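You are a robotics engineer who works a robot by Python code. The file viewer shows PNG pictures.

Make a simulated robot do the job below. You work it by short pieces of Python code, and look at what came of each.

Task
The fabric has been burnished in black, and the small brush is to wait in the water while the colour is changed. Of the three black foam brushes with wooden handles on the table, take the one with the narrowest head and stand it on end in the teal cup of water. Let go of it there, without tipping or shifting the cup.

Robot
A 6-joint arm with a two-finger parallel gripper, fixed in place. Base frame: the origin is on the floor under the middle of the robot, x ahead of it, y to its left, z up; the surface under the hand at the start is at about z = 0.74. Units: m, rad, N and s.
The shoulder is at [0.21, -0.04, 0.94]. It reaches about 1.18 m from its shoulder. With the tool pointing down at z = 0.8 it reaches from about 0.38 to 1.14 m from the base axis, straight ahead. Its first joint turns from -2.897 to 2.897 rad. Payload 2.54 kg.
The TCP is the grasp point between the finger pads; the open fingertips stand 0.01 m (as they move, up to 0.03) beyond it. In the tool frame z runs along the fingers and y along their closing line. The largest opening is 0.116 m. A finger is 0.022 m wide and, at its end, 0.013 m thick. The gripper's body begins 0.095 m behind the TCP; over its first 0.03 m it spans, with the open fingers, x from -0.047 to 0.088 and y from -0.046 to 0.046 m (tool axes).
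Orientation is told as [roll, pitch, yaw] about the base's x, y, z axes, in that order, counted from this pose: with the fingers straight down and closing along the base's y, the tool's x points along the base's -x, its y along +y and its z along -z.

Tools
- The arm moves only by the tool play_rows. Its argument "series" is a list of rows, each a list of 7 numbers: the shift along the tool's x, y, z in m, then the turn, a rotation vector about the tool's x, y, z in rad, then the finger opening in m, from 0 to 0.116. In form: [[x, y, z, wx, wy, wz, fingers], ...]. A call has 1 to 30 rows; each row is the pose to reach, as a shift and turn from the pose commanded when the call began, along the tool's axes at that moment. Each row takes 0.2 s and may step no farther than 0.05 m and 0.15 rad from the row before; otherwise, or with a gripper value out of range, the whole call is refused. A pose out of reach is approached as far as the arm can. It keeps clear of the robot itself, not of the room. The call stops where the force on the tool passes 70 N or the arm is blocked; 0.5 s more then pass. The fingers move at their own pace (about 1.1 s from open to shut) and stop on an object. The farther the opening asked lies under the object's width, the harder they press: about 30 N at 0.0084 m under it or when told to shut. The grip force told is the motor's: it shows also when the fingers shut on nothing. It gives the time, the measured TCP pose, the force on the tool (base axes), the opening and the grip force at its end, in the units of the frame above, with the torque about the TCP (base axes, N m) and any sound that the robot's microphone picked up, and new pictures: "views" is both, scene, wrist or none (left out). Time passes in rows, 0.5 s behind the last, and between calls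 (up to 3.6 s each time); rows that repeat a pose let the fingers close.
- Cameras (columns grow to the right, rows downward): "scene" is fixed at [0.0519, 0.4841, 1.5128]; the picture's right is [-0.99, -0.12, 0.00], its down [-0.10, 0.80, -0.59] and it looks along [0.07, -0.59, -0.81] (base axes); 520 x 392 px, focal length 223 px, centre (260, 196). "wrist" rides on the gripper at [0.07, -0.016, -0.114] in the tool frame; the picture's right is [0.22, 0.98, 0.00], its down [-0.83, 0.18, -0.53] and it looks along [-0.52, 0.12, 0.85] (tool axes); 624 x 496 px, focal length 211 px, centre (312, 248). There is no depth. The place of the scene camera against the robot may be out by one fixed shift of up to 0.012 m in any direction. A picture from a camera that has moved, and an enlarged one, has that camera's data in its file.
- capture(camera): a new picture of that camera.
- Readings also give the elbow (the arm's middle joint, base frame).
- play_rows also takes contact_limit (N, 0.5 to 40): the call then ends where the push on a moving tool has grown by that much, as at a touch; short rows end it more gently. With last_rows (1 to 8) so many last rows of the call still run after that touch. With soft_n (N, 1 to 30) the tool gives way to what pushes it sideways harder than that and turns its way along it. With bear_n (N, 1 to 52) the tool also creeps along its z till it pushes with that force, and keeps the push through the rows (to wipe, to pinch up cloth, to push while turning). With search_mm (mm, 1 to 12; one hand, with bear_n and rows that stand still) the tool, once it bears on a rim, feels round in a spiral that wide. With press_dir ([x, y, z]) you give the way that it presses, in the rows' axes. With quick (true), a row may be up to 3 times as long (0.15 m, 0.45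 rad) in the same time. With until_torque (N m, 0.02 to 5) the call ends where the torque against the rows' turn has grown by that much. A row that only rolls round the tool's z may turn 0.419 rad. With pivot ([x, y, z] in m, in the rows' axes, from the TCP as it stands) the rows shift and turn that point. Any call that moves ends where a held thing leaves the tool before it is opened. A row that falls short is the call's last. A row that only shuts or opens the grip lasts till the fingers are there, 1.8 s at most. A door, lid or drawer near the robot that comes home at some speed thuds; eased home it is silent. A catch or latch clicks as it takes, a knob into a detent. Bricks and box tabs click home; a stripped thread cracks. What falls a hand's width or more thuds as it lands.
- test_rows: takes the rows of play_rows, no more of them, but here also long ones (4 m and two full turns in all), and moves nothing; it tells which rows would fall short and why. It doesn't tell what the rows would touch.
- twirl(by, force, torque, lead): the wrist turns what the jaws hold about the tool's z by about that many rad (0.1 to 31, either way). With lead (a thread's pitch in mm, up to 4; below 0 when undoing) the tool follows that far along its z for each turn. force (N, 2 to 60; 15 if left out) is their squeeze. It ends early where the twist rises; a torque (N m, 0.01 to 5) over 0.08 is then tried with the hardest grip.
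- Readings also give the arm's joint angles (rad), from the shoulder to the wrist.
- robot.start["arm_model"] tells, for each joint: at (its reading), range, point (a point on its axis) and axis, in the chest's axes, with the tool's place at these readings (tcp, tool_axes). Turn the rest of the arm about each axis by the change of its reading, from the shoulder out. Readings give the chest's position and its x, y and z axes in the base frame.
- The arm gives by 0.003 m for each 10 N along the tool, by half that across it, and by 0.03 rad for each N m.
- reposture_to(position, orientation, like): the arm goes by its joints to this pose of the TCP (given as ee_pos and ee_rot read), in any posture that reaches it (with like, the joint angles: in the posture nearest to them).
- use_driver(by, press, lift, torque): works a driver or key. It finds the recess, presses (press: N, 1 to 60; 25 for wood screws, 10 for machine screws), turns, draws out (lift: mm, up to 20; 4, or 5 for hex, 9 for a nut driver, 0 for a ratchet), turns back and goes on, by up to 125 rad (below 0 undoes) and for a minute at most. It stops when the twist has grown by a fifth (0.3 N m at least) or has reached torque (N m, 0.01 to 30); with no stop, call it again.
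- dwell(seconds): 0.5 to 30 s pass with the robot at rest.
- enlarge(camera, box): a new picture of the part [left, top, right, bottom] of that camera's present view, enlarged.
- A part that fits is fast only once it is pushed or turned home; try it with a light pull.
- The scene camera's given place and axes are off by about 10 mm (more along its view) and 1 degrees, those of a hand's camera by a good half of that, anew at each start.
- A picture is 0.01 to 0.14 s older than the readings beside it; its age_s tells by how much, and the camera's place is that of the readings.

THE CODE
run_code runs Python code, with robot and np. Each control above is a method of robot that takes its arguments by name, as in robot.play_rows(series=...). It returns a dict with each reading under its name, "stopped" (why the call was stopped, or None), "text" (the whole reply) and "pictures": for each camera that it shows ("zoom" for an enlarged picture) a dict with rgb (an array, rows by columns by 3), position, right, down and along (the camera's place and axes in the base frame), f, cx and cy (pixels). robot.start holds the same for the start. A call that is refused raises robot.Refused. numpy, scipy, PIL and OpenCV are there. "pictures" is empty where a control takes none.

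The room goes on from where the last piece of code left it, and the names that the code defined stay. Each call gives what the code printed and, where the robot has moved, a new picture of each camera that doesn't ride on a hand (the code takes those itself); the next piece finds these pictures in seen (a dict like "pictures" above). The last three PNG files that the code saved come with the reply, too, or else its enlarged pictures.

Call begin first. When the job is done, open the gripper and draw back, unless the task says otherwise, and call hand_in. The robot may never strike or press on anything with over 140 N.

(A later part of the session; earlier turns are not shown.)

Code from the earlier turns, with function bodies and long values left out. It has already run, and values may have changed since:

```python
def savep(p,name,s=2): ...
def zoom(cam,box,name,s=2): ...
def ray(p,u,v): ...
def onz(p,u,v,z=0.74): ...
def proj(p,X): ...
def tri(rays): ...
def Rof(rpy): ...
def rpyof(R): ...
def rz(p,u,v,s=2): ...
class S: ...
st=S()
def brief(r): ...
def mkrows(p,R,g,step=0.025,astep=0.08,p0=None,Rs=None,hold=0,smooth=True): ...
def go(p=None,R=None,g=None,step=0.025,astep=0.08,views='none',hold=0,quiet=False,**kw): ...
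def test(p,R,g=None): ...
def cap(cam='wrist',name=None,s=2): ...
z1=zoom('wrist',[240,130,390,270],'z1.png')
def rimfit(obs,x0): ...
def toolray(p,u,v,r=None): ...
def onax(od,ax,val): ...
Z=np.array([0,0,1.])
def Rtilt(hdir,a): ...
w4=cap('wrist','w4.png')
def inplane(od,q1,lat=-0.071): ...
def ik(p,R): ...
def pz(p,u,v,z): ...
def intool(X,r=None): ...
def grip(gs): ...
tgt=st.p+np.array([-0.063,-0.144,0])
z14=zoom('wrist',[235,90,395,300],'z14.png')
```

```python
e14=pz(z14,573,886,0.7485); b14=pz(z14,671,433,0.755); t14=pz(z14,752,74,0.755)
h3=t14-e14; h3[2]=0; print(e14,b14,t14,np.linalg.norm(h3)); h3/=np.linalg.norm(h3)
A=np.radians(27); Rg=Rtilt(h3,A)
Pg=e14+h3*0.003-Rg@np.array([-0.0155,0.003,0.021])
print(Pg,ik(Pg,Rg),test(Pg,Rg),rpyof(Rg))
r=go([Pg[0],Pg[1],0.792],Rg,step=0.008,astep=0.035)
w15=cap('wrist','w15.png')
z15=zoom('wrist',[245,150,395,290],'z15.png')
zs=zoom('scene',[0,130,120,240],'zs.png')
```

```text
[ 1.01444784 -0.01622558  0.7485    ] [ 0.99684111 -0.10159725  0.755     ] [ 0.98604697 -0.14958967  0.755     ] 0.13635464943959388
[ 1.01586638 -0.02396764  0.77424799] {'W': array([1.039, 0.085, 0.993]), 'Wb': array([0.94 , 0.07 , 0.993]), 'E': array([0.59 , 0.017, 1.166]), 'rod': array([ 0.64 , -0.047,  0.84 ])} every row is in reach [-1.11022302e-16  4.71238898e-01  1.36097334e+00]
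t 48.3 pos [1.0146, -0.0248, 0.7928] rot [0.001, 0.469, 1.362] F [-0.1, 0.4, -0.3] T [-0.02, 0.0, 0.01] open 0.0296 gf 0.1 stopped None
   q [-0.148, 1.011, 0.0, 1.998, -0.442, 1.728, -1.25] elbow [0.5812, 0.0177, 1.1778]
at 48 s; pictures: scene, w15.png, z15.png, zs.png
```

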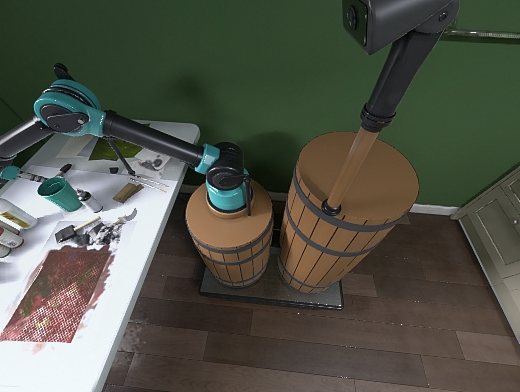

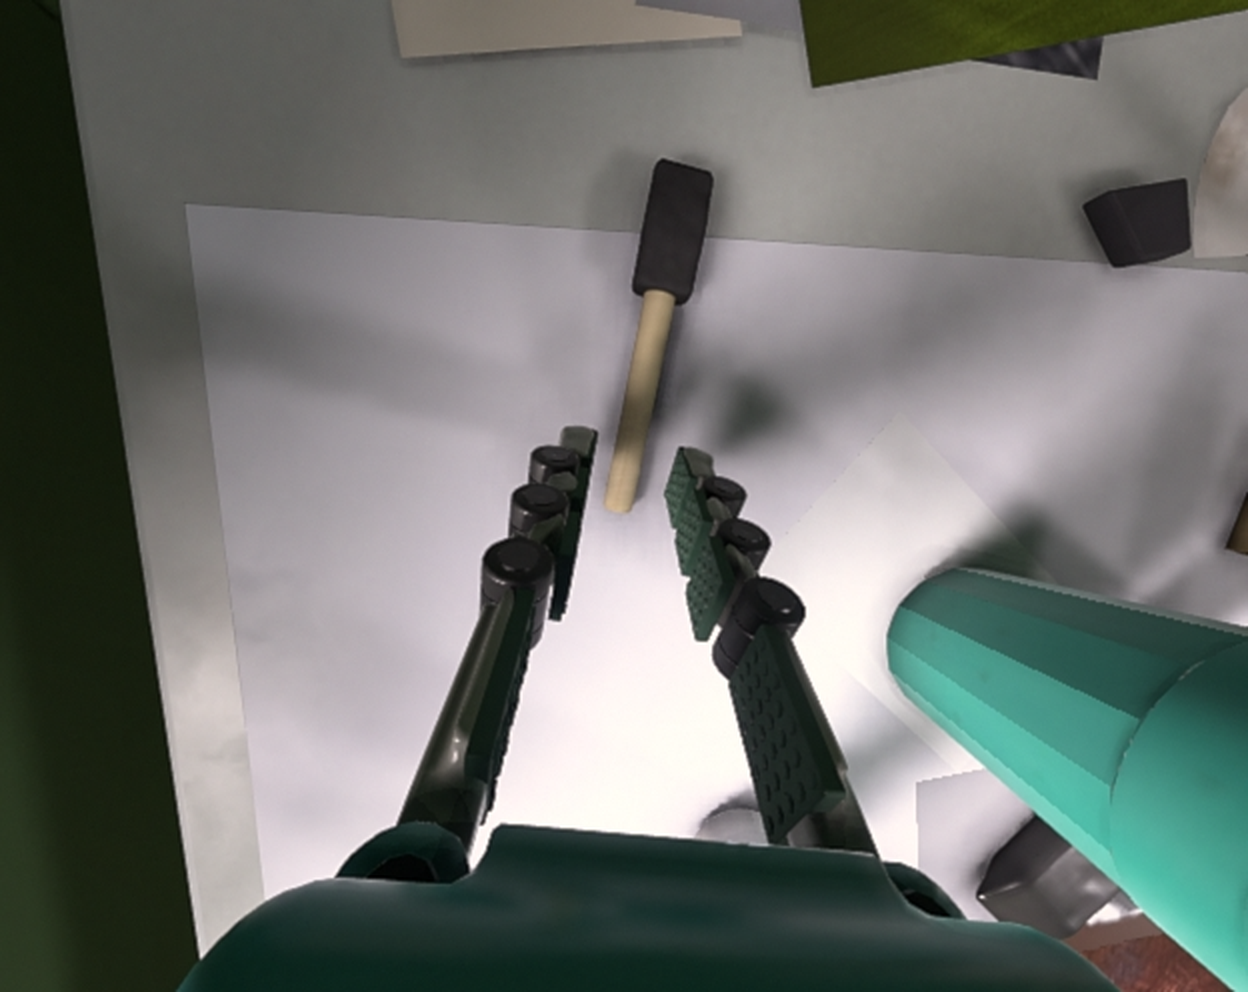

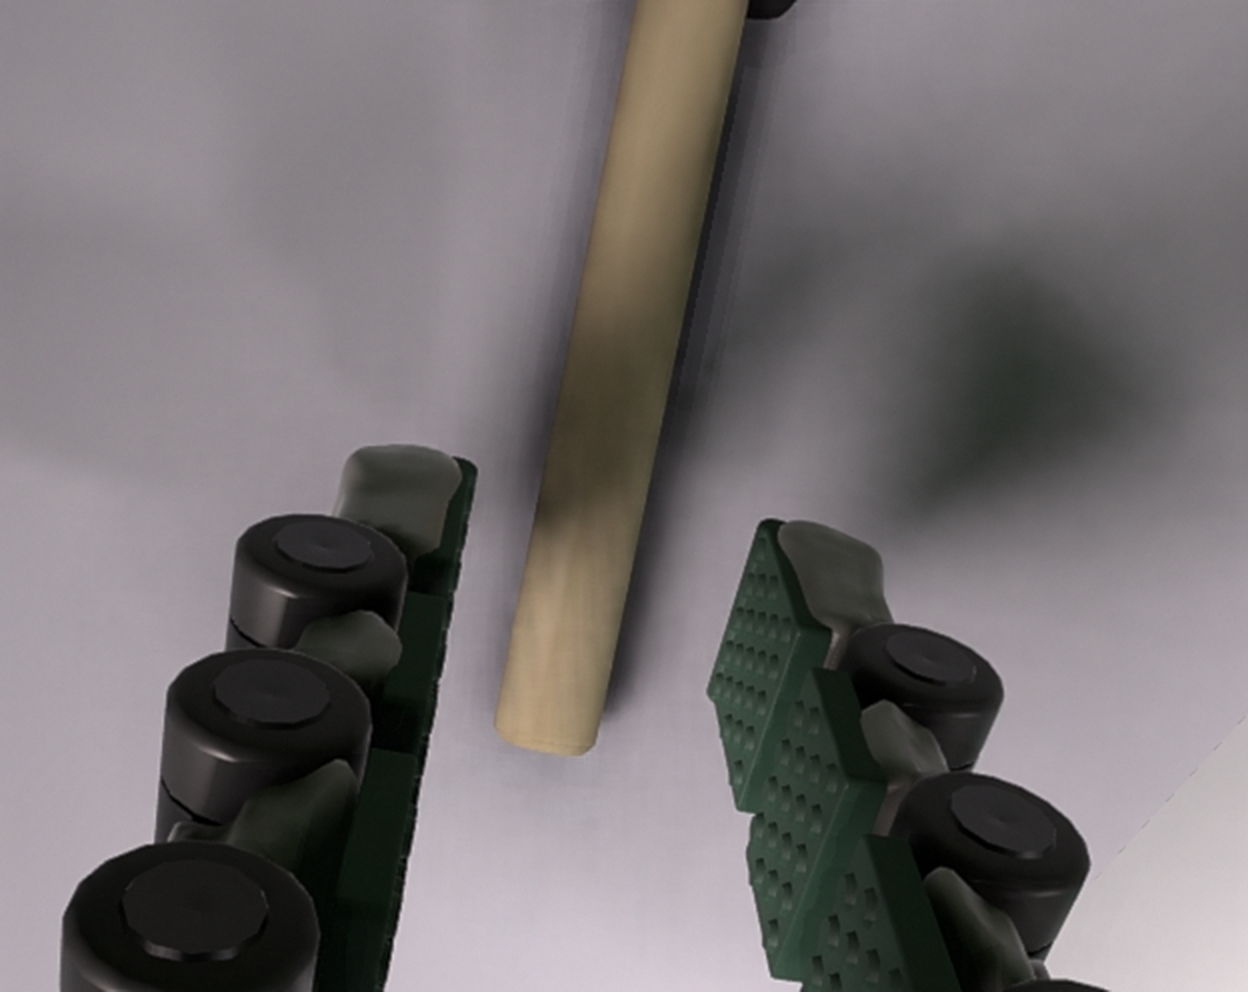

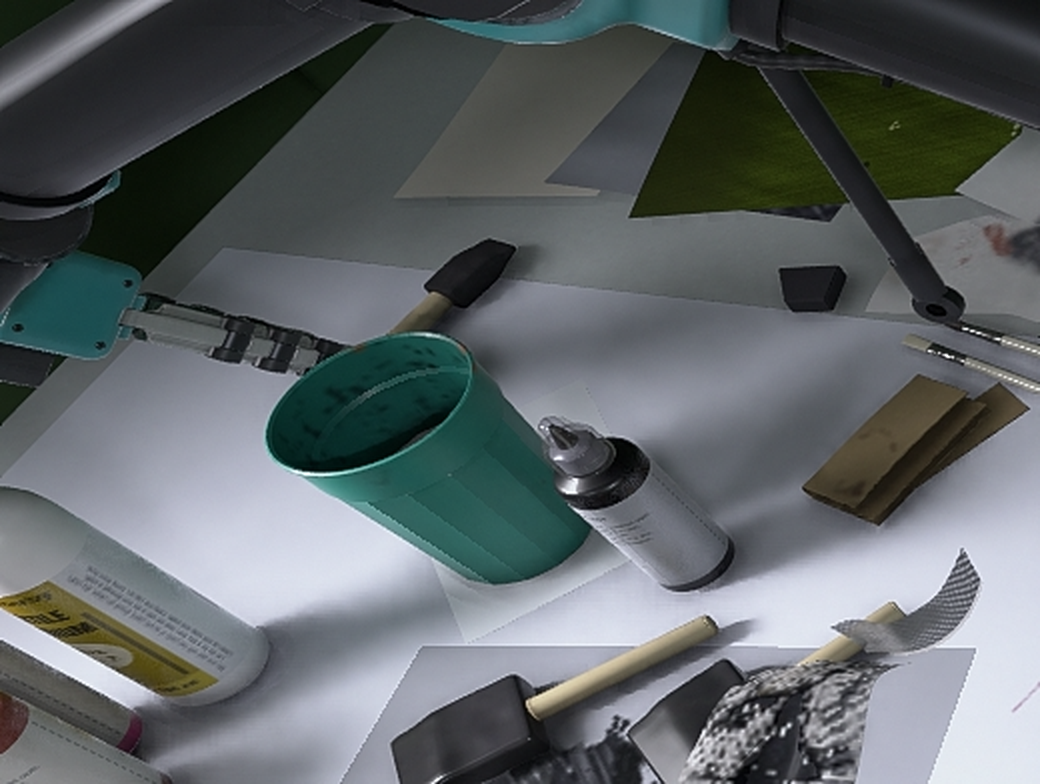

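```python
e15=pz(z15,546,738,0.7485); print(e15,intool(e15))
Pn=e15+h3*0.003-Rg@np.array([-0.0155,0.003,0.021]); print(Pn)
off=st.p-np.array(st.last['ee_pos']); print(off)
r=go([Pn[0]+off[0]*0.5,Pn[1]+off[1]*0.5,0.78],step=0.003,contact_limit=3)
if not r['stopped']:
    r=go([st.p[0],st.p[1],0.766],step=0.001,contact_limit=2.5)
w16=cap('wrist','w16.png')
z16=zoom('wrist',[245,150,395,290],'z16.png')
```

```text
[ 1.01396855 -0.01432623  0.7485    ] [-0.029   0.0028  0.0349]
[ 1.01538709 -0.0220683   0.77424799]
[ 0.00126638  0.00083236 -0.0008    ]
t 50.0 pos [1.0164, -0.0211, 0.7798] rot [0.001, 0.469, 1.362] F [0.6, 0.5, -0.7] T [-0.01, 0.01, -0.02] open 0.0296 gf 0.0 stopped None
   q [-0.152, 1.028, 0.0, 2.014, -0.44, 1.73, -1.246] elbow [0.5897, 0.0189, 1.1658]
time: 52.9
ee_pos: [1.018, -0.0198, 0.7721]
ee_rot: [0.001, 0.466, 1.362]
ft_force: [0.2, -0.7, 0.9]
wrist_torque: [0.03, -0.01, -0.01]
opening: 0.0296
gripper_force: 0.1
joint angles: [-0.152, 1.038, 0.0, 2.023, -0.44, 1.73, -1.246]
elbow: [0.5885, 0.0175, 1.1655]
joints allow a turn about the tool's z of: [4.189, -1.745]
chest position: [0.2115, 0.0001, 0.9389]
chest axes: [[1.0, 0.0, -0.0012], [0.0, 1.0, -0.0001], [0.0012, 0.0001, 1.0]]
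stopped in row 12: the force on the tool changed by as much as was asked; the commanded pose now lies on the row's line, as far along as the tool got
t 52.9 pos [1.018, -0.0198, 0.7721] rot [0.001, 0.466, 1.362] F [0.2, -0.7, 0.9] T [0.03, -0.01, -0.01] open 0.0296 gf 0.1 stopped stopped in row 12: the force on the tool changed by as much as was asked; the commanded pose now lies on the row's line, as far along as the tool got
   q [-0.152, 1.038, 0.0, 2.023, -0.44, 1.73, -1.246] elbow [0.5885, 0.0175, 1.1655]
at 53 s; pictures: scene, w16.png, z16.png
```

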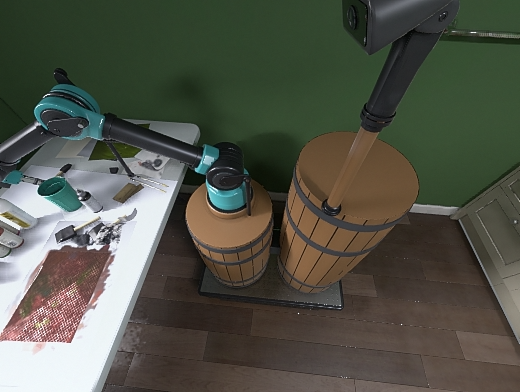

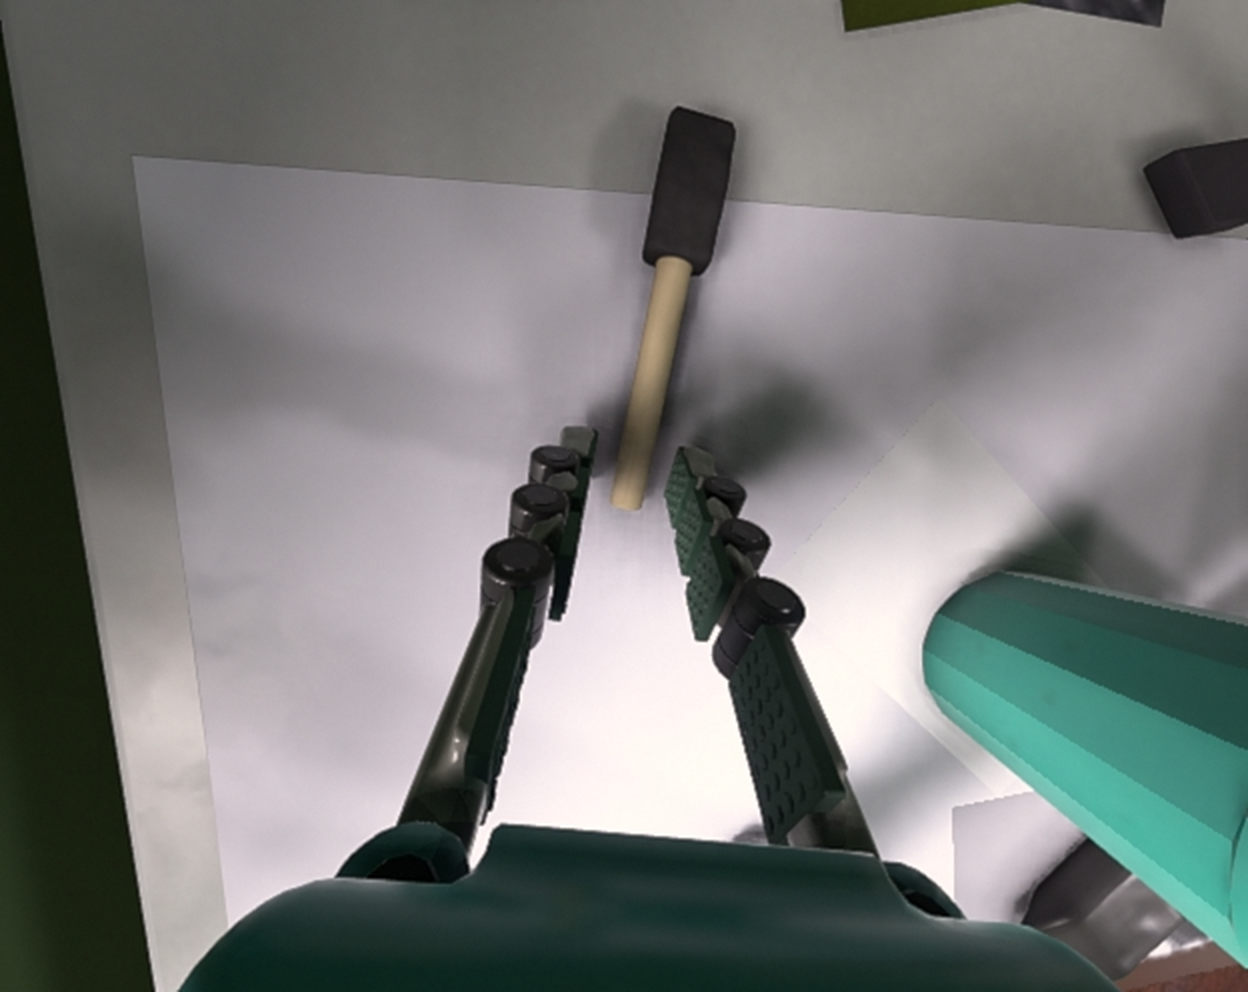

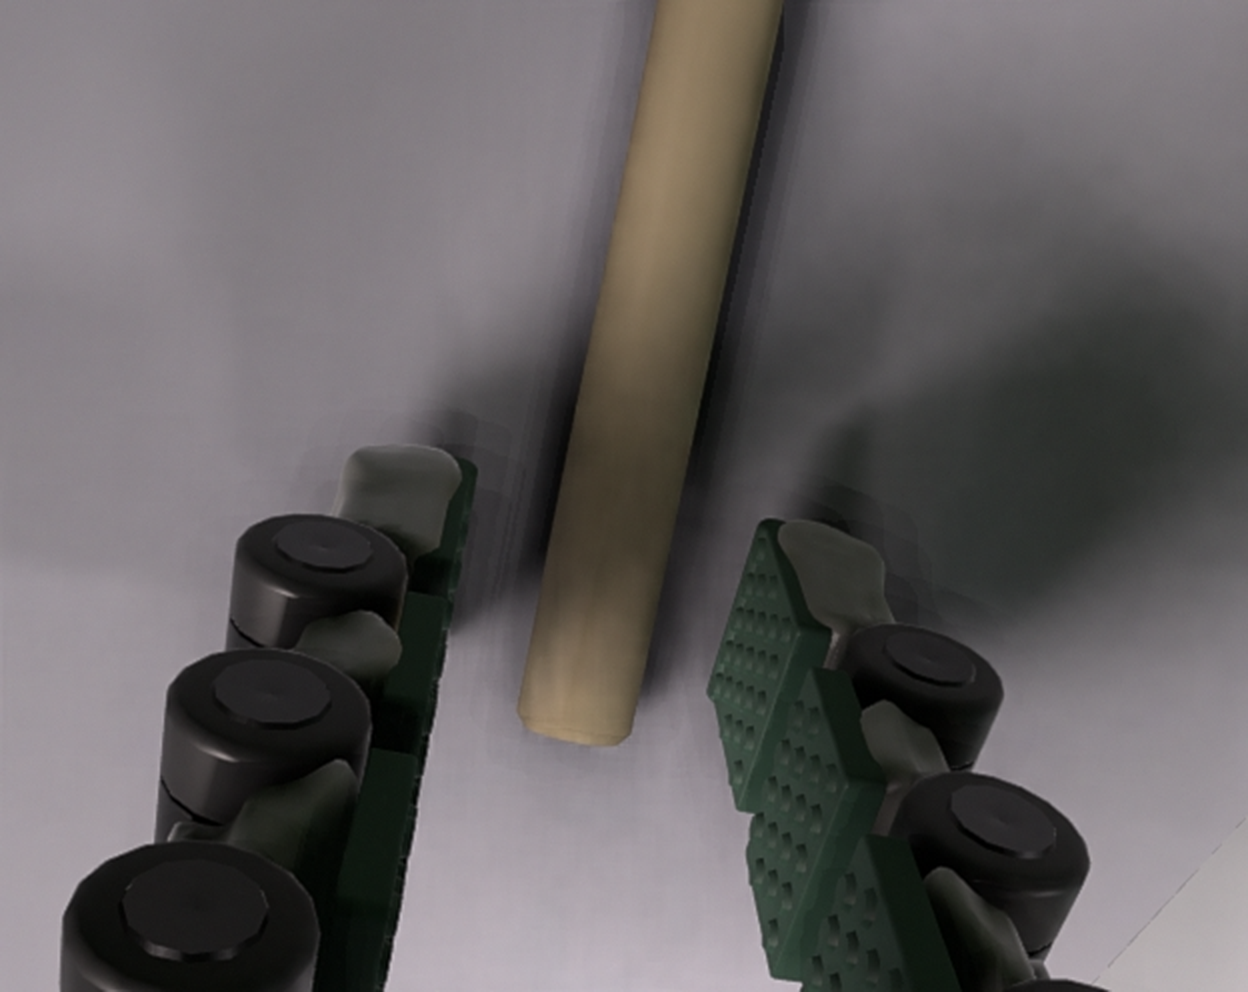

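```python
e16=pz(z16,576,728,0.7485); print(intool(e16))
st.R=Rg
r=go(st.p+np.array([-0.0005,0,0.001]))
r=grip([0.022,0.016,0.012,0.0065,0.0065,0.0065])
w17=cap('wrist'); z17=zoom('wrist',[255,40,395,290],'z17.png')
rg=st.last
r=go(st.p+np.array([0,0,0.04]),step=0.005)
w18=cap('wrist'); z18=zoom('wrist',[255,40,395,290],'z18.png')
zs=zoom('scene',[0,130,120,240],'zs.png')
```

```text
[-0.0153  0.0052  0.0187]
t 53.4 pos [1.0168, -0.02, 0.7727] rot [0.001, 0.466, 1.362] F [-0.2, 0.0, 0.1] T [-0.04, 0.01, 0.0] open 0.0296 gf 0.0 stopped None
   q [-0.152, 1.037, 0.0, 2.026, -0.44, 1.73, -1.246] elbow [0.5908, 0.0185, 1.1664]
t 55.6 pos [1.0167, -0.021, 0.7728] rot [0.008, 0.468, 1.367] F [-1.1, 0.3, -0.8] T [-0.01, -0.02, 0.01] open 0.0128 gf 16.7 stopped None
   q [-0.152, 1.04, 0.0, 2.021, -0.44, 1.735, -1.25] elbow [0.588, 0.0161, 1.166]
t 58.1 pos [1.0156, -0.0206, 0.8123] rot [0.008, 0.468, 1.367] F [0.1, 0.3, -0.1] T [0.01, 0.0, -0.03] open 0.0128 gf 17.6 stopped None
   q [-0.152, 0.993, 0.0, 1.96, -0.44, 1.735, -1.25] elbow [0.5793, 0.0154, 1.1835]
at 58 s; pictures: scene, z17.png, z18.png, zs.png
```

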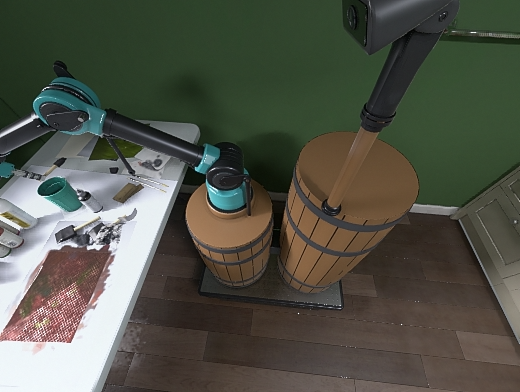

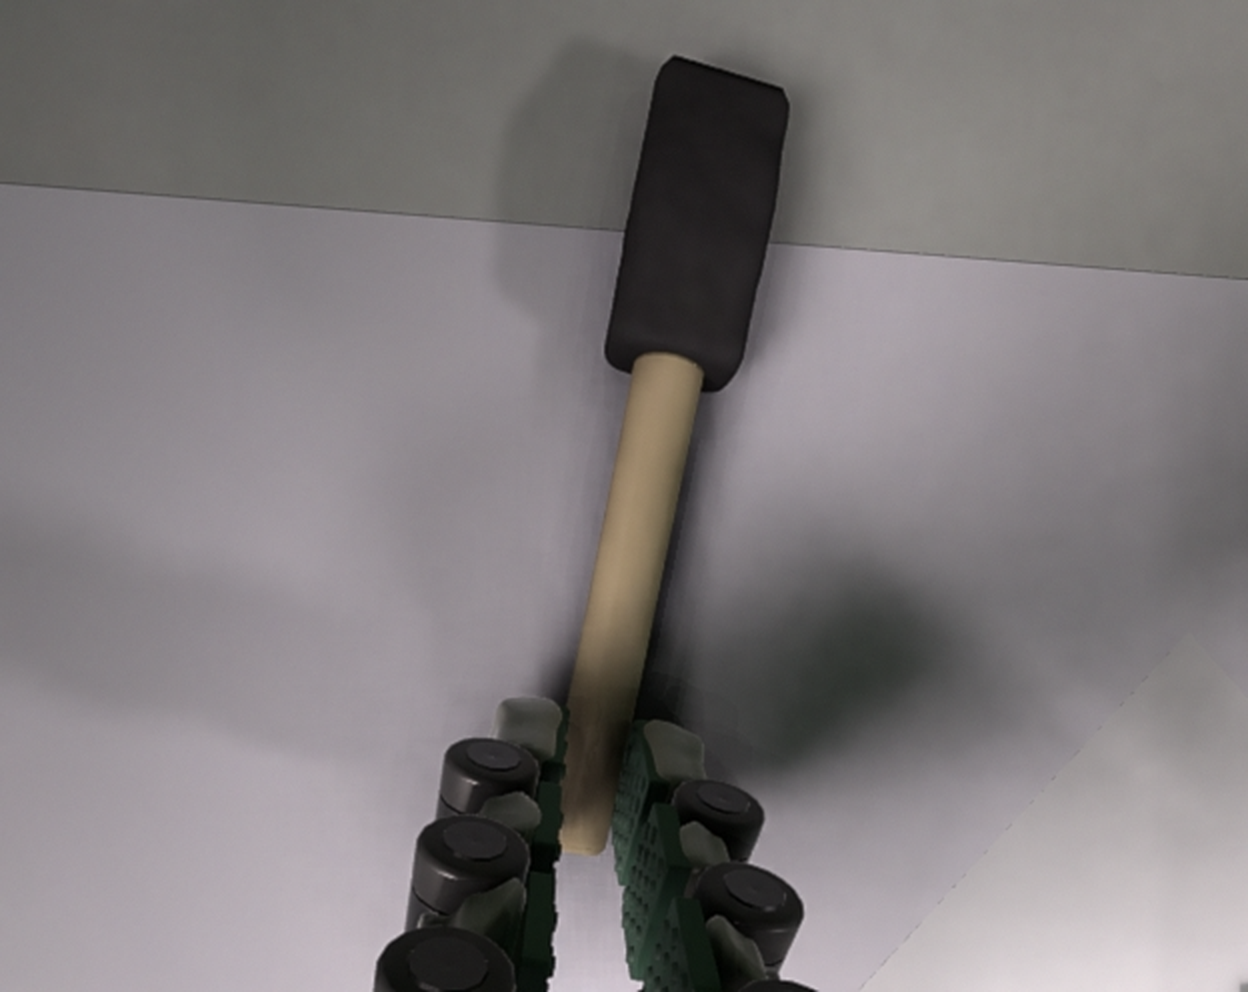

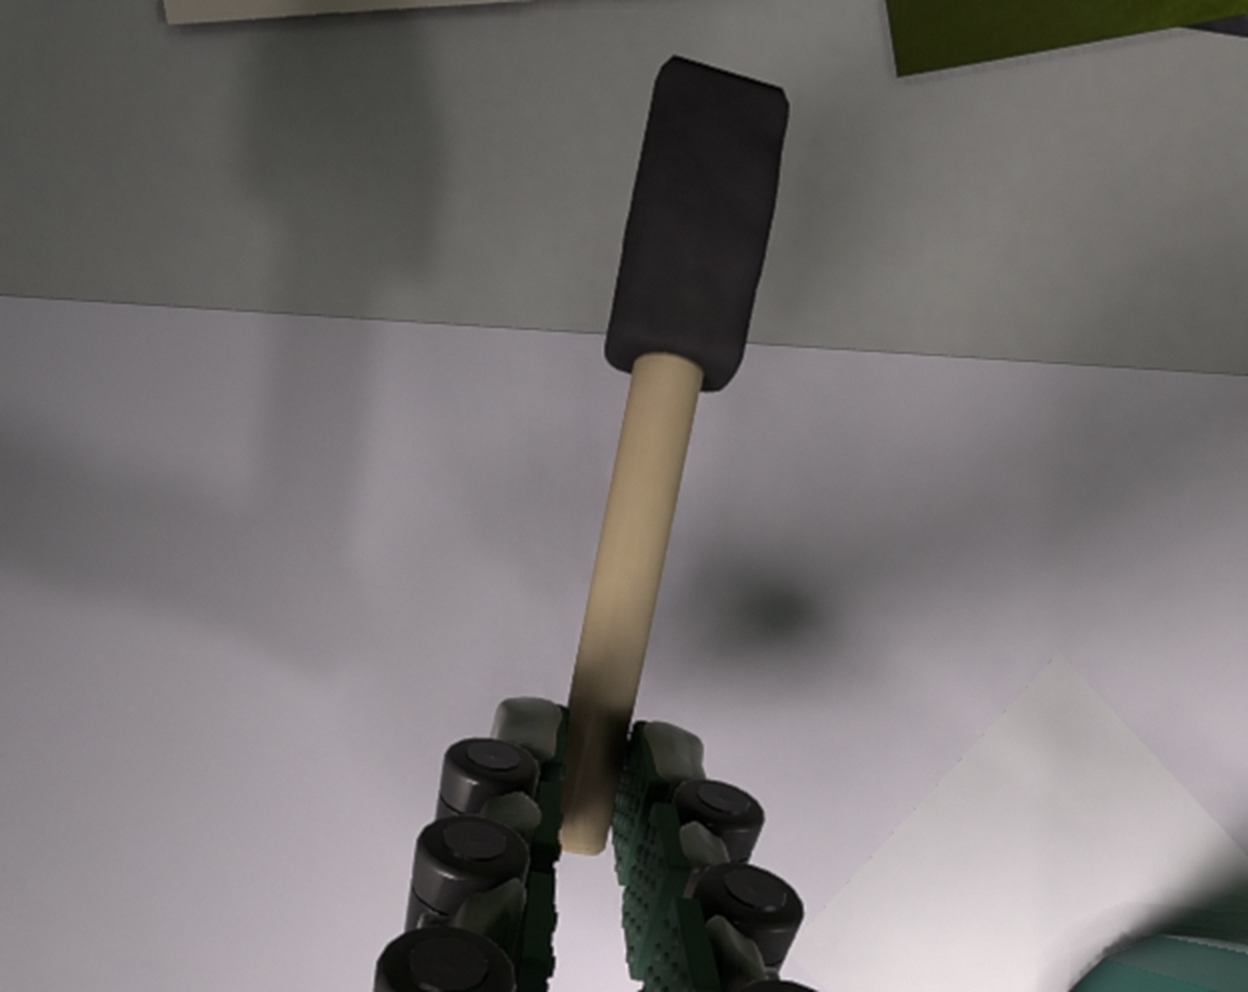

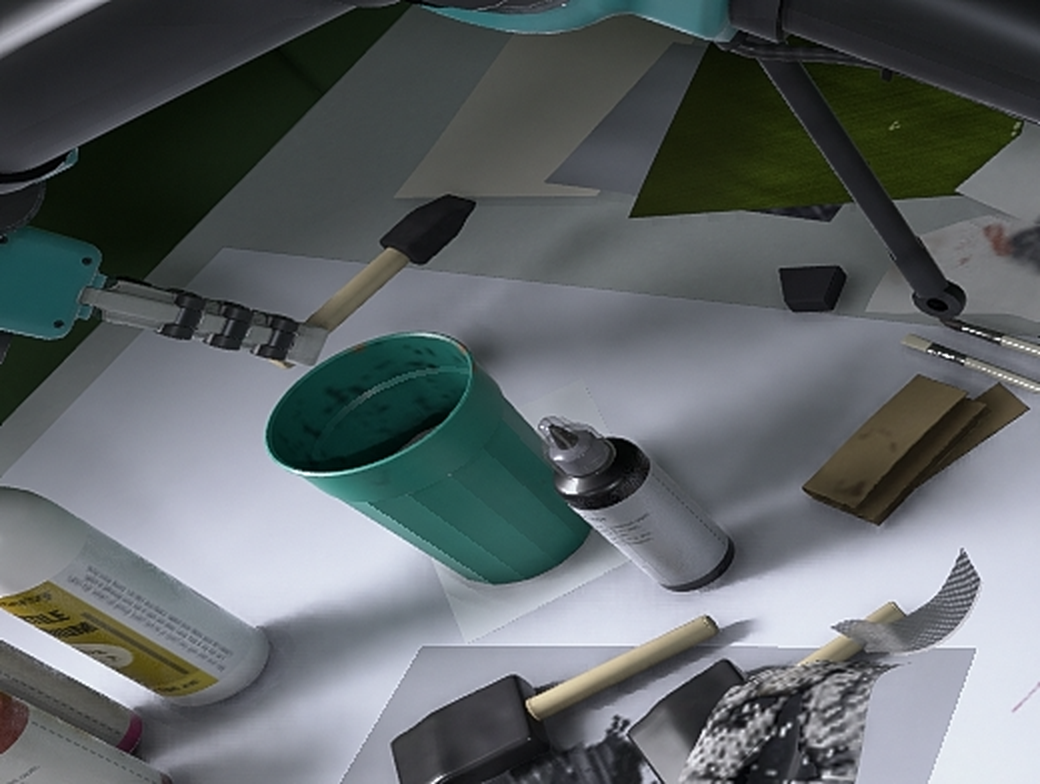

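```python
Et=intool(pz(z17,582,846,0.7485),rg); Bt=intool(pz(z17,668,368,0.752),rg); Tt=intool(pz(z17,729,72,0.754),rg)
print(Et,Bt,Tt,np.linalg.norm(Tt-Et))
ax=(Tt-Et)/np.linalg.norm(Tt-Et); beta=np.arctan2(ax[2],ax[0]); print(ax,np.degrees(beta))
def Rplace(az,lean):
    # tool points along azimuth az, below level by beta+lean
    hd=np.array([np.cos(az),np.sin(az),0]); el=beta+lean
    z=hd*np.cos(el)-Z*np.sin(el); x=-hd*np.sin(el)-Z*np.cos(el); y=np.cross(z,x)
    return np.column_stack([x,y,z])
AZ=np.radians(65)
Rp=Rplace(AZ,np.radians(8)); print(Rp@ax,rpyof(Rp))
r=go([1.0,-0.03,1.0],step=0.018)
p1=np.array([0.92,-0.03,1.07])
print(test(p1,Rp),ik(p1,Rp))
r=go(p1,Rp,step=0.015,astep=0.06)
w19=cap('wrist','w19.png')
```

```text
[-0.0167  0.0045  0.0188] [0.0629 0.0028 0.0551] [0.1071 0.0031 0.0752] 0.1360491087806164
[ 0.90996553 -0.0102904   0.41455619] 24.492752731458893
[-0.04948771 -0.1304759  -0.99021564] [-2.22044605e-16 -1.00369081e+00  1.13446401e+00]
t 61.0 pos [0.9987, -0.0319, 1.0] rot [0.008, 0.468, 1.367] F [0.5, -0.6, -0.5] T [0.03, -0.01, -0.02] open 0.0128 gf 17.4 stopped None
   q [-0.141, 0.822, 0.0, 1.628, -0.442, 1.73, -1.258] elbow [0.5325, 0.0094, 1.2387]
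every row is in reach {'W': array([ 0.833, -0.217,  1.202]), 'Wb': array([ 0.736, -0.19 ,  1.202]), 'E': array([ 0.384, -0.09 ,  1.347]), 'rod': array([ 0.403, -0.169,  1.021])}
t 66.9 pos [0.9199, -0.0324, 1.0709] rot [0.014, -1.006, 1.125] F [0.0, 1.4, -0.6] T [0.0, 0.01, -0.02] open 0.0128 gf 17.7 stopped None
   q [0.283, 0.417, 0.0, 1.944, 1.0, 1.447, -1.484] elbow [0.383, -0.0894, 1.3478]
at 67 s; pictures: scene, w19.png
```

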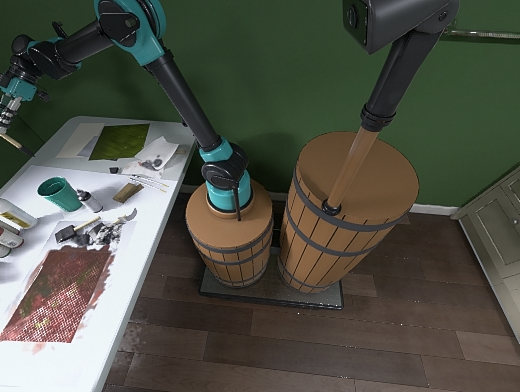

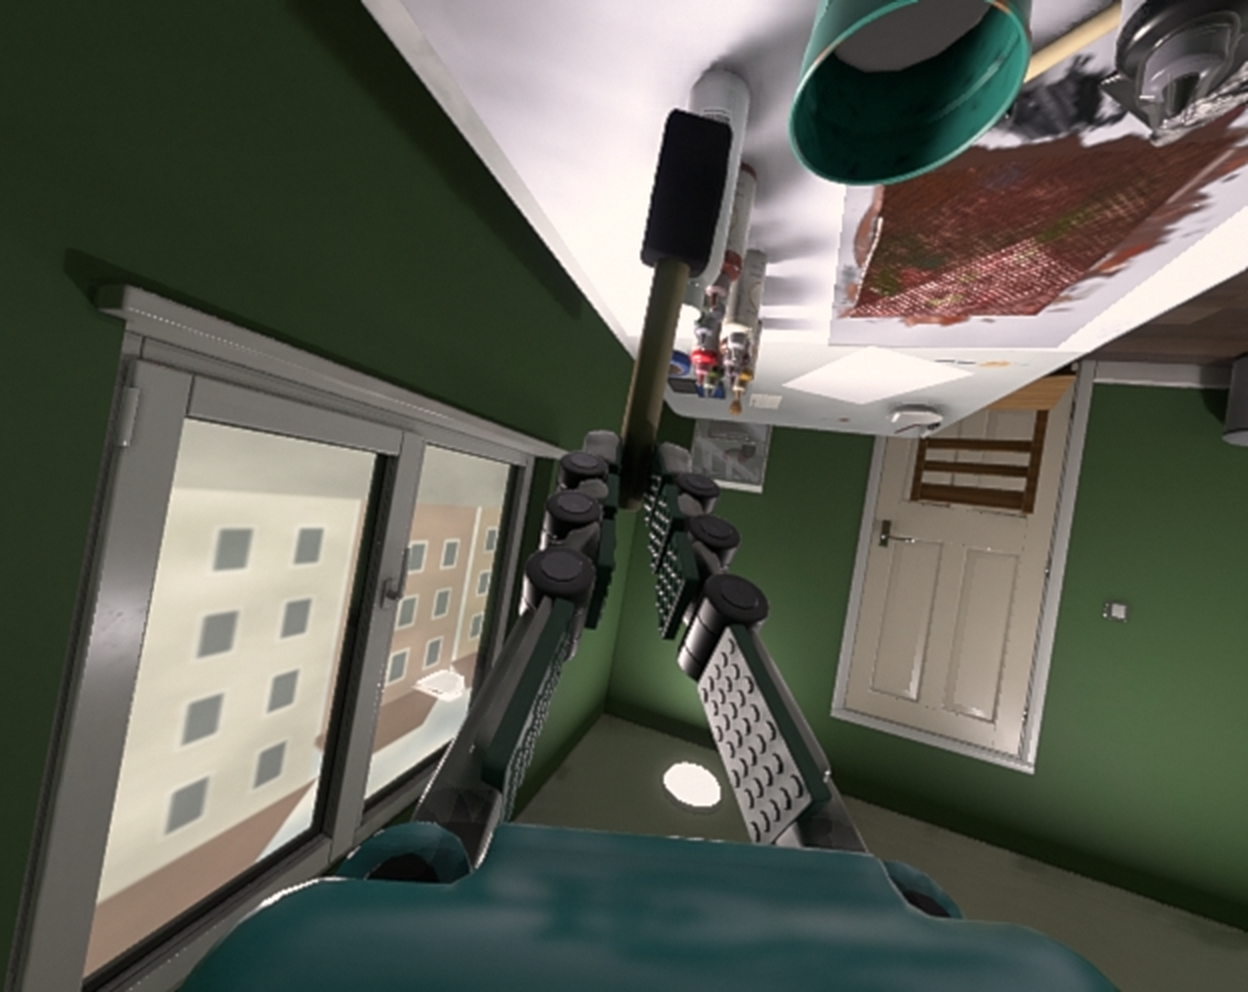

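```python
cup=np.array([0.8545,0.0586]); rimz=0.8656
hd=np.array([np.cos(AZ),np.sin(AZ),0])
def tcp_for_tip(tip,R): return np.array(tip)-R@Tt
tipA=np.array([*cup,0.90])-hd*0.006
pA=tcp_for_tip(tipA,Rp); print(pA,ik(pA,Rp),test(pA,Rp))
pF=tcp_for_tip(np.array([*cup,0.746])-hd*0.008,Rp); print('final',pF,ik(pF,Rp),test(pF,Rp))
for n,X in dict(end=Et,tiplow=(0.011,0,0.03),tipup=(-0.011,0,0.03),f0=(0.013,0,0),f1=(0.014,0,-0.02),f2=(0.014,0,-0.04),body=(0.088,0,-0.095),cam=(0.07,-0.016,-0.114)).items():
    P=pF+Rp@np.array(X); print(n,P.round(3),'radial',round((P[:2]-cup)@hd[:2],3),'above rim',round(P[2]-rimz,3))
r=go([pA[0],pA[1],1.07],step=0.012)
r=go(pA,step=0.008)
w20=cap('wrist','w20.png')
zs=zoom('scene',[0,130,120,240],'zs.png')
```

```text
[0.8522826  0.04650955 1.03073141] {'W': array([ 0.765, -0.141,  1.162]), 'Wb': array([ 0.667, -0.123,  1.162]), 'E': array([ 0.334, -0.063,  1.367]), 'rod': array([ 0.361, -0.14 ,  1.041])} every row is in reach
final [0.85143736 0.04469693 0.87673141] {'W': array([ 0.764, -0.143,  1.008]), 'Wb': array([ 0.666, -0.124,  1.008]), 'E': array([ 0.432, -0.081,  1.324]), 'rod': array([ 0.459, -0.159,  0.998])} every row is in reach
end [0.858 0.069 0.881] radial 0.011 above rim 0.015
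tiplow [0.86  0.062 0.851] radial 0.005 above rim -0.014
tipup [0.865 0.073 0.87 ] radial 0.017 above rim 0.004
f0 [0.848 0.038 0.866] radial -0.021 above rim 0.0
f1 [0.841 0.023 0.876] radial -0.038 above rim 0.01
f2 [0.834 0.007 0.886] radial -0.055 above rim 0.021
body [ 0.798 -0.071  0.854] radial -0.141 above rim -0.012
cam [ 0.809 -0.083  0.879] radial -0.148 above rim 0.013
POS ERR 0.0038722408576248113 time: 69.3
ee_pos: [0.8506, 0.0432, 1.0711]
ee_rot: [0.013, -1.006, 1.125]
ft_force: [0.0, -0.4, 0.8]
wrist_torque: [0.01, 0.01, 0.01]
opening: 0.0128
gripper_force: 18.0
joint angles: [0.185, 0.241, 0.0, 2.012, 0.991, 1.365, -1.431]
elbow: [0.3154, -0.062, 1.3721]
joints allow a turn about the tool's z of: [4.363, -1.571]
chest position: [0.2112, -0.0003, 0.9389]
chest axes: [[1.0, 0.0, -0.0008], [0.0, 1.0, 0.0004], [0.0008, -0.0004, 1.0]]
t 69.3 pos [0.8506, 0.0432, 1.0711] rot [0.013, -1.006, 1.125] F [0.0, -0.4, 0.8] T [0.01, 0.01, 0.01] open 0.0128 gf 18.0 stopped None
   q [0.185, 0.241, 0.0, 2.012, 0.991, 1.365, -1.431] elbow [0.3154, -0.062, 1.3721]
POS ERR 0.004082357727985913 time: 71.0
ee_pos: [0.8511, 0.0427, 1.0316]
ee_rot: [0.013, -1.006, 1.125]
ft_force: [-0.3, -0.1, -0.5]
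wrist_torque: [-0.02, 0.0, -0.01]
opening: 0.0128
gripper_force: 17.6
joint angles: [0.187, 0.286, 0.0, 2.11, 0.991, 1.367, -1.431]
elbow: [0.334, -0.0623, 1.3647]
joints allow a turn about the tool's z of: [4.363, -1.571]
chest position: [0.2112, -0.0004, 0.9389]
chest axes: [[1.0, 0.0, -0.0009], [0.0, 1.0, 0.0004], [0.0009, -0.0004, 1.0]]
t 71.0 pos [0.8511, 0.0427, 1.0316] rot [0.013, -1.006, 1.125] F [-0.3, -0.1, -0.5] T [-0.02, 0.0, -0.01] open 0.0128 gf 17.6 stopped None
   q [0.187, 0.286, 0.0, 2.11, 0.991, 1.367, -1.431] elbow [0.334, -0.0623, 1.3647]
at 71 s; pictures: scene, w20.png, zs.png
```

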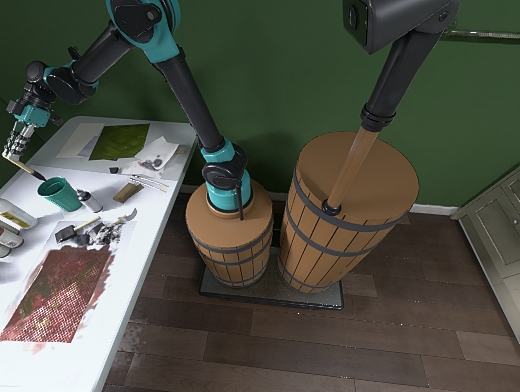

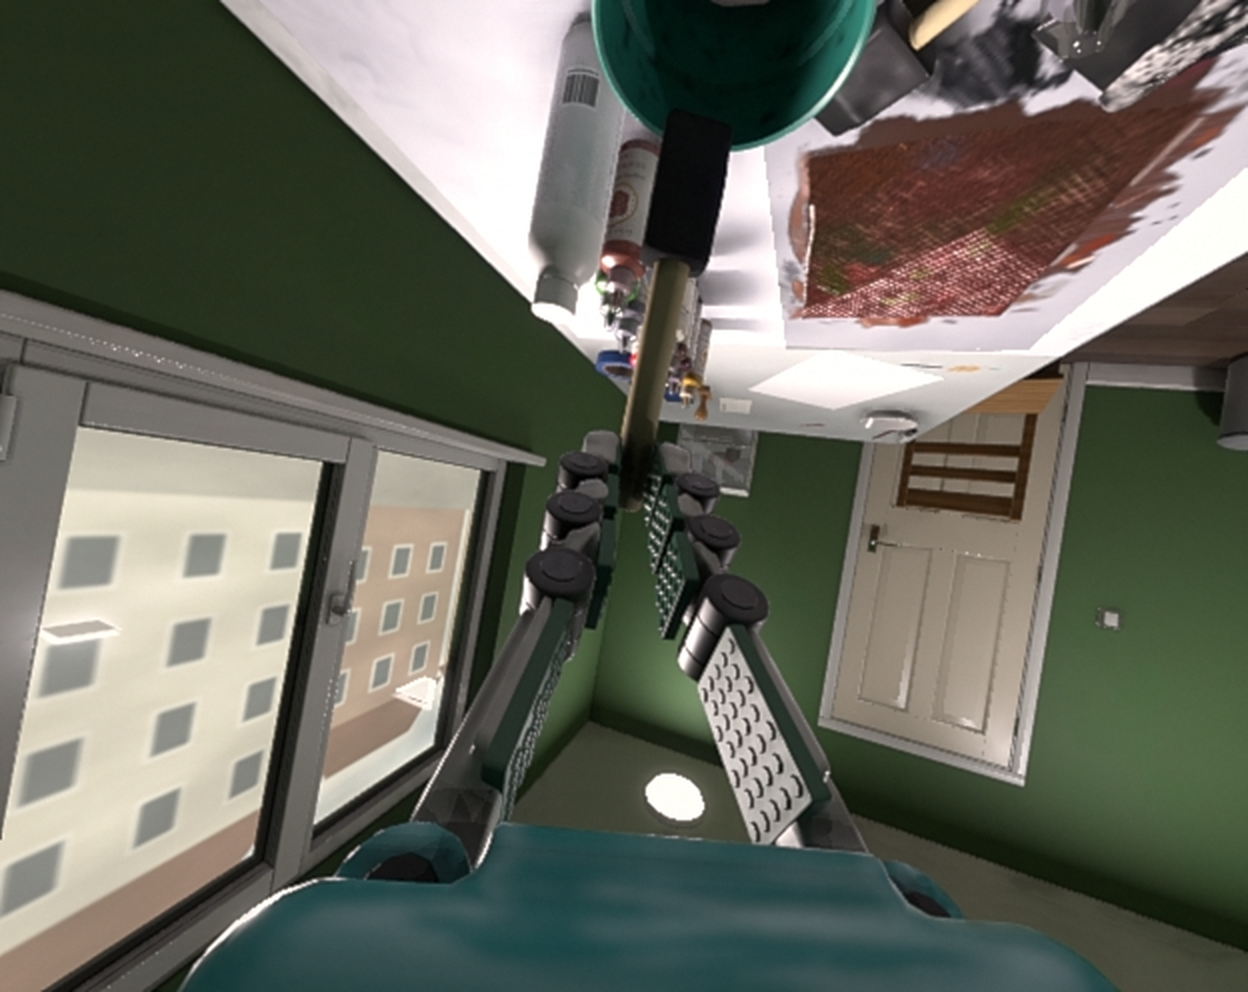

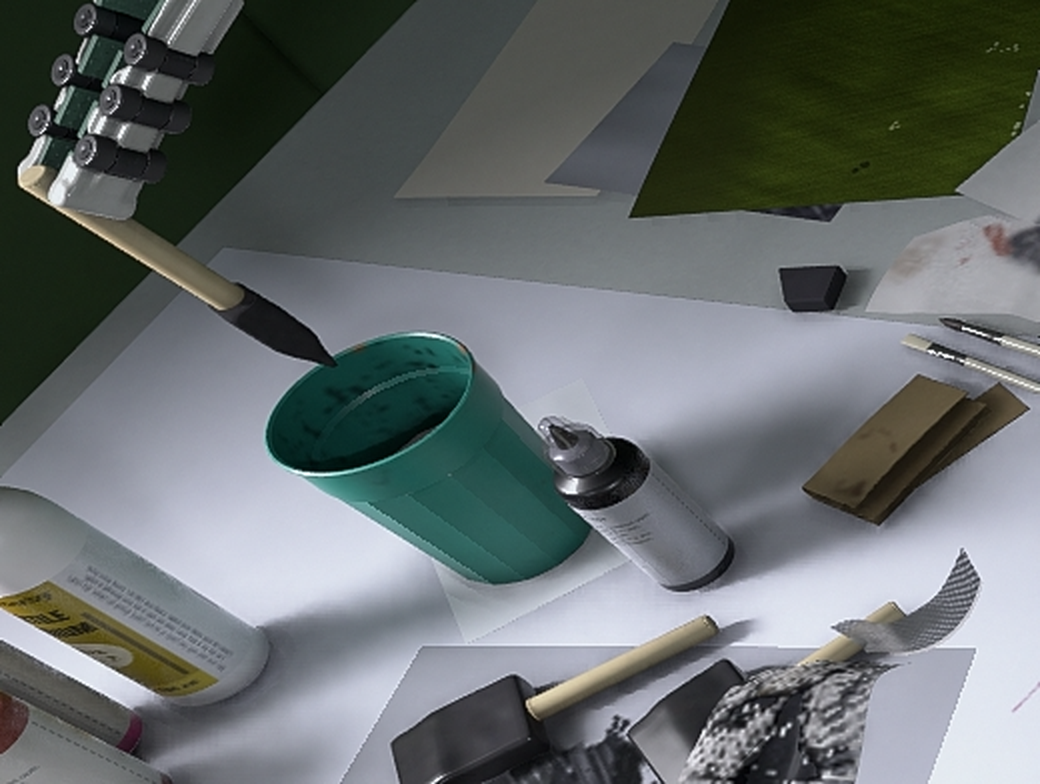

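```python
from scipy.optimize import least_squares
def circ(p,pts,z):
    P=np.array([pz(p,u,v,z)[:2] for u,v in pts])
    s=least_squares(lambda x:np.hypot(*(P-x[:2]).T)-x[2],[*cup,0.047]); return s.x.round(4),s.fun.round(4)
print(circ(w20,[(592,5),(600,65),(630,112),(660,135),(740,150),(790,132),(840,88),(874,10)],rimz))
print(circ(w19,[(790,125),(810,167),(860,185),(930,168),(1000,118),(1032,50),(815,62),(880,8)],rimz))
print(rimfit([(z1,[(720,92),(499,330),(710,546),(941,305),(560,168),(880,160),(870,480),(560,485)]),(w20,[(592,5),(600,65),(630,112),(660,135),(740,150),(790,132),(840,88),(874,10)]),(w4,[(836,450),(905,381),(963,440),(890,519)])],[0.86,0.06,0.87,0.045]))
def fingerpts(g):
    pts=[]
    for zt in np.arange(0.03,-0.095,-0.003):
        th=0.013 if zt>0.008 else 0.02
        w=0.011 if zt>0.008 else 0.014
        for sg in (-1,1):
            for y in np.linspace(0,th,4):
                for x in (-w,0,w): pts.append((x-0.0045,0.003+sg*(g/2+y+(0.03-zt)*0.05),zt))
    return np.array(pts)
def clearance(p,R,g):
    P=p+fingerpts(g)@R.T; rr=np.hypot(*(P[:,:2]-cup).T); dz=np.maximum(P[:,2]-rimz,0)
    dr=np.maximum(np.abs(rr-0.046)-0.0015,0)
    return np.hypot(dr,dz).min().round(4)
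for lean in (5,8,11,14,17):
    Rr=Rplace(AZ,np.radians(lean))
    print(lean,[(o,clearance(tcp_for_tip(np.array([*cup,0.744])-hd*o,Rr),Rr,0.0128),clearance(tcp_for_tip(np.array([*cup,0.744])-hd*o,Rr),Rr,0.024)) for o in (0.0,0.005,0.01,0.015)])
```

```text
(array([0.8494, 0.0573, 0.0476]), array([-0.0005,  0.0007,  0.0002, -0.0003, -0.0002, -0.0001,  0.0003,
       -0.0001]))
(array([0.8502, 0.0566, 0.047 ]), array([ 0.0002, -0.0004,  0.0006, -0.0005,  0.0001,  0.    , -0.    ,
       -0.    ]))
(array([0.85127277, 0.05764526, 0.8665954 , 0.04665485]), array([-0.002 ,  0.0001,  0.003 ,  0.0006, -0.0013, -0.0016,  0.0026,
        0.0024, -0.0013, -0.0008, -0.0015, -0.0019, -0.0005,  0.0008,
        0.0023,  0.0027, -0.0013,  0.0007, -0.0011, -0.0019]))
5 [(0.0, np.float64(0.0078), np.float64(0.005)), (0.005, np.float64(0.0057), np.float64(0.0031)), (0.01, np.float64(0.0036), np.float64(0.0012)), (0.015, np.float64(0.0017), np.float64(0.0))]
8 [(0.0, np.float64(0.0117), np.float64(0.0082)), (0.005, np.float64(0.0095), np.float64(0.0063)), (0.01, np.float64(0.0073), np.float64(0.0043)), (0.015, np.float64(0.005), np.float64(0.0023))]
11 [(0.0, np.float64(0.0067), np.float64(0.0049)), (0.005, np.float64(0.0103), np.float64(0.0074)), (0.01, np.float64(0.0109), np.float64(0.0074)), (0.015, np.float64(0.0086), np.float64(0.0053))]
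14 [(0.0, np.float64(0.0025), np.float64(0.0022)), (0.005, np.float64(0.0044), np.float64(0.0026)), (0.01, np.float64(0.0083), np.float64(0.0053)), (0.015, np.float64(0.012), np.float64(0.0082))]
17 [(0.0, np.float64(0.0), np.float64(0.0)), (0.005, np.float64(0.0002), np.float64(0.0002)), (0.01, np.float64(0.0024), np.float64(0.0002)), (0.015, np.float64(0.0067), np.float64(0.0035))]
at 71 s; pictures: none, as the robot has not moved
```

```python
cup=np.array([0.8498,0.057])
def sync():
    st.p=np.array(st.last['ee_pos'],float); st.R=Rof(st.last['ee_rot'])
def tipnow():
    t=np.array(st.last['ee_pos'])+Rof(st.last['ee_rot'])@Tt
    print('tip',t.round(4),'along',((t[:2]-cup)@hd[:2]).round(4),'side',np.cross(hd,np.array([*(t[:2]-cup),0]))[2].round(4),'finger clearance',clearance(np.array(st.last['ee_pos']),Rof(st.last['ee_rot']),st.last['opening']))
sync()
Rp=Rplace(AZ,np.radians(12))
r=go(tcp_for_tip(np.array([*cup,0.89])-hd*0.008,Rp),Rp,step=0.005,astep=0.02); tipnow()
sync()
r=go(tcp_for_tip(np.array([*cup,0.80])-hd*0.010,Rp),Rp,step=0.005,contact_limit=2.5); tipnow()
w21=cap('wrist','w21.png')
zs=zoom('scene',[0,130,120,240],'zs.png')
```

```text
t 72.6 pos [0.8507, 0.0525, 1.0208] rot [-0.011, -0.93, 1.146] F [0.3, -0.4, -0.8] T [0.02, 0.03, 0.01] open 0.0128 gf 17.0 stopped None
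   q [0.152, 0.278, 0.0, 2.103, 0.913, 1.342, -1.407] elbow [0.3329, -0.0574, 1.3704]
tip [0.8471 0.05   0.89  ] along -0.0074 side -0.0005 finger clearance 0.1333
t 77.2 pos [0.8504, 0.0511, 0.931] rot [0.001, -0.93, 1.131] F [0.2, 0.7, -0.8] T [-0.02, 0.02, -0.01] open 0.0128 gf 17.4 stopped None
   q [0.157, 0.405, 0.0, 2.328, 0.913, 1.346, -1.4] elbow [0.3817, -0.0673, 1.3488]
tip [0.8459 0.0491 0.8002] along -0.0088 side 0.0002 finger clearance 0.0467
at 77 s; pictures: scene, w21.png, zs.png
```

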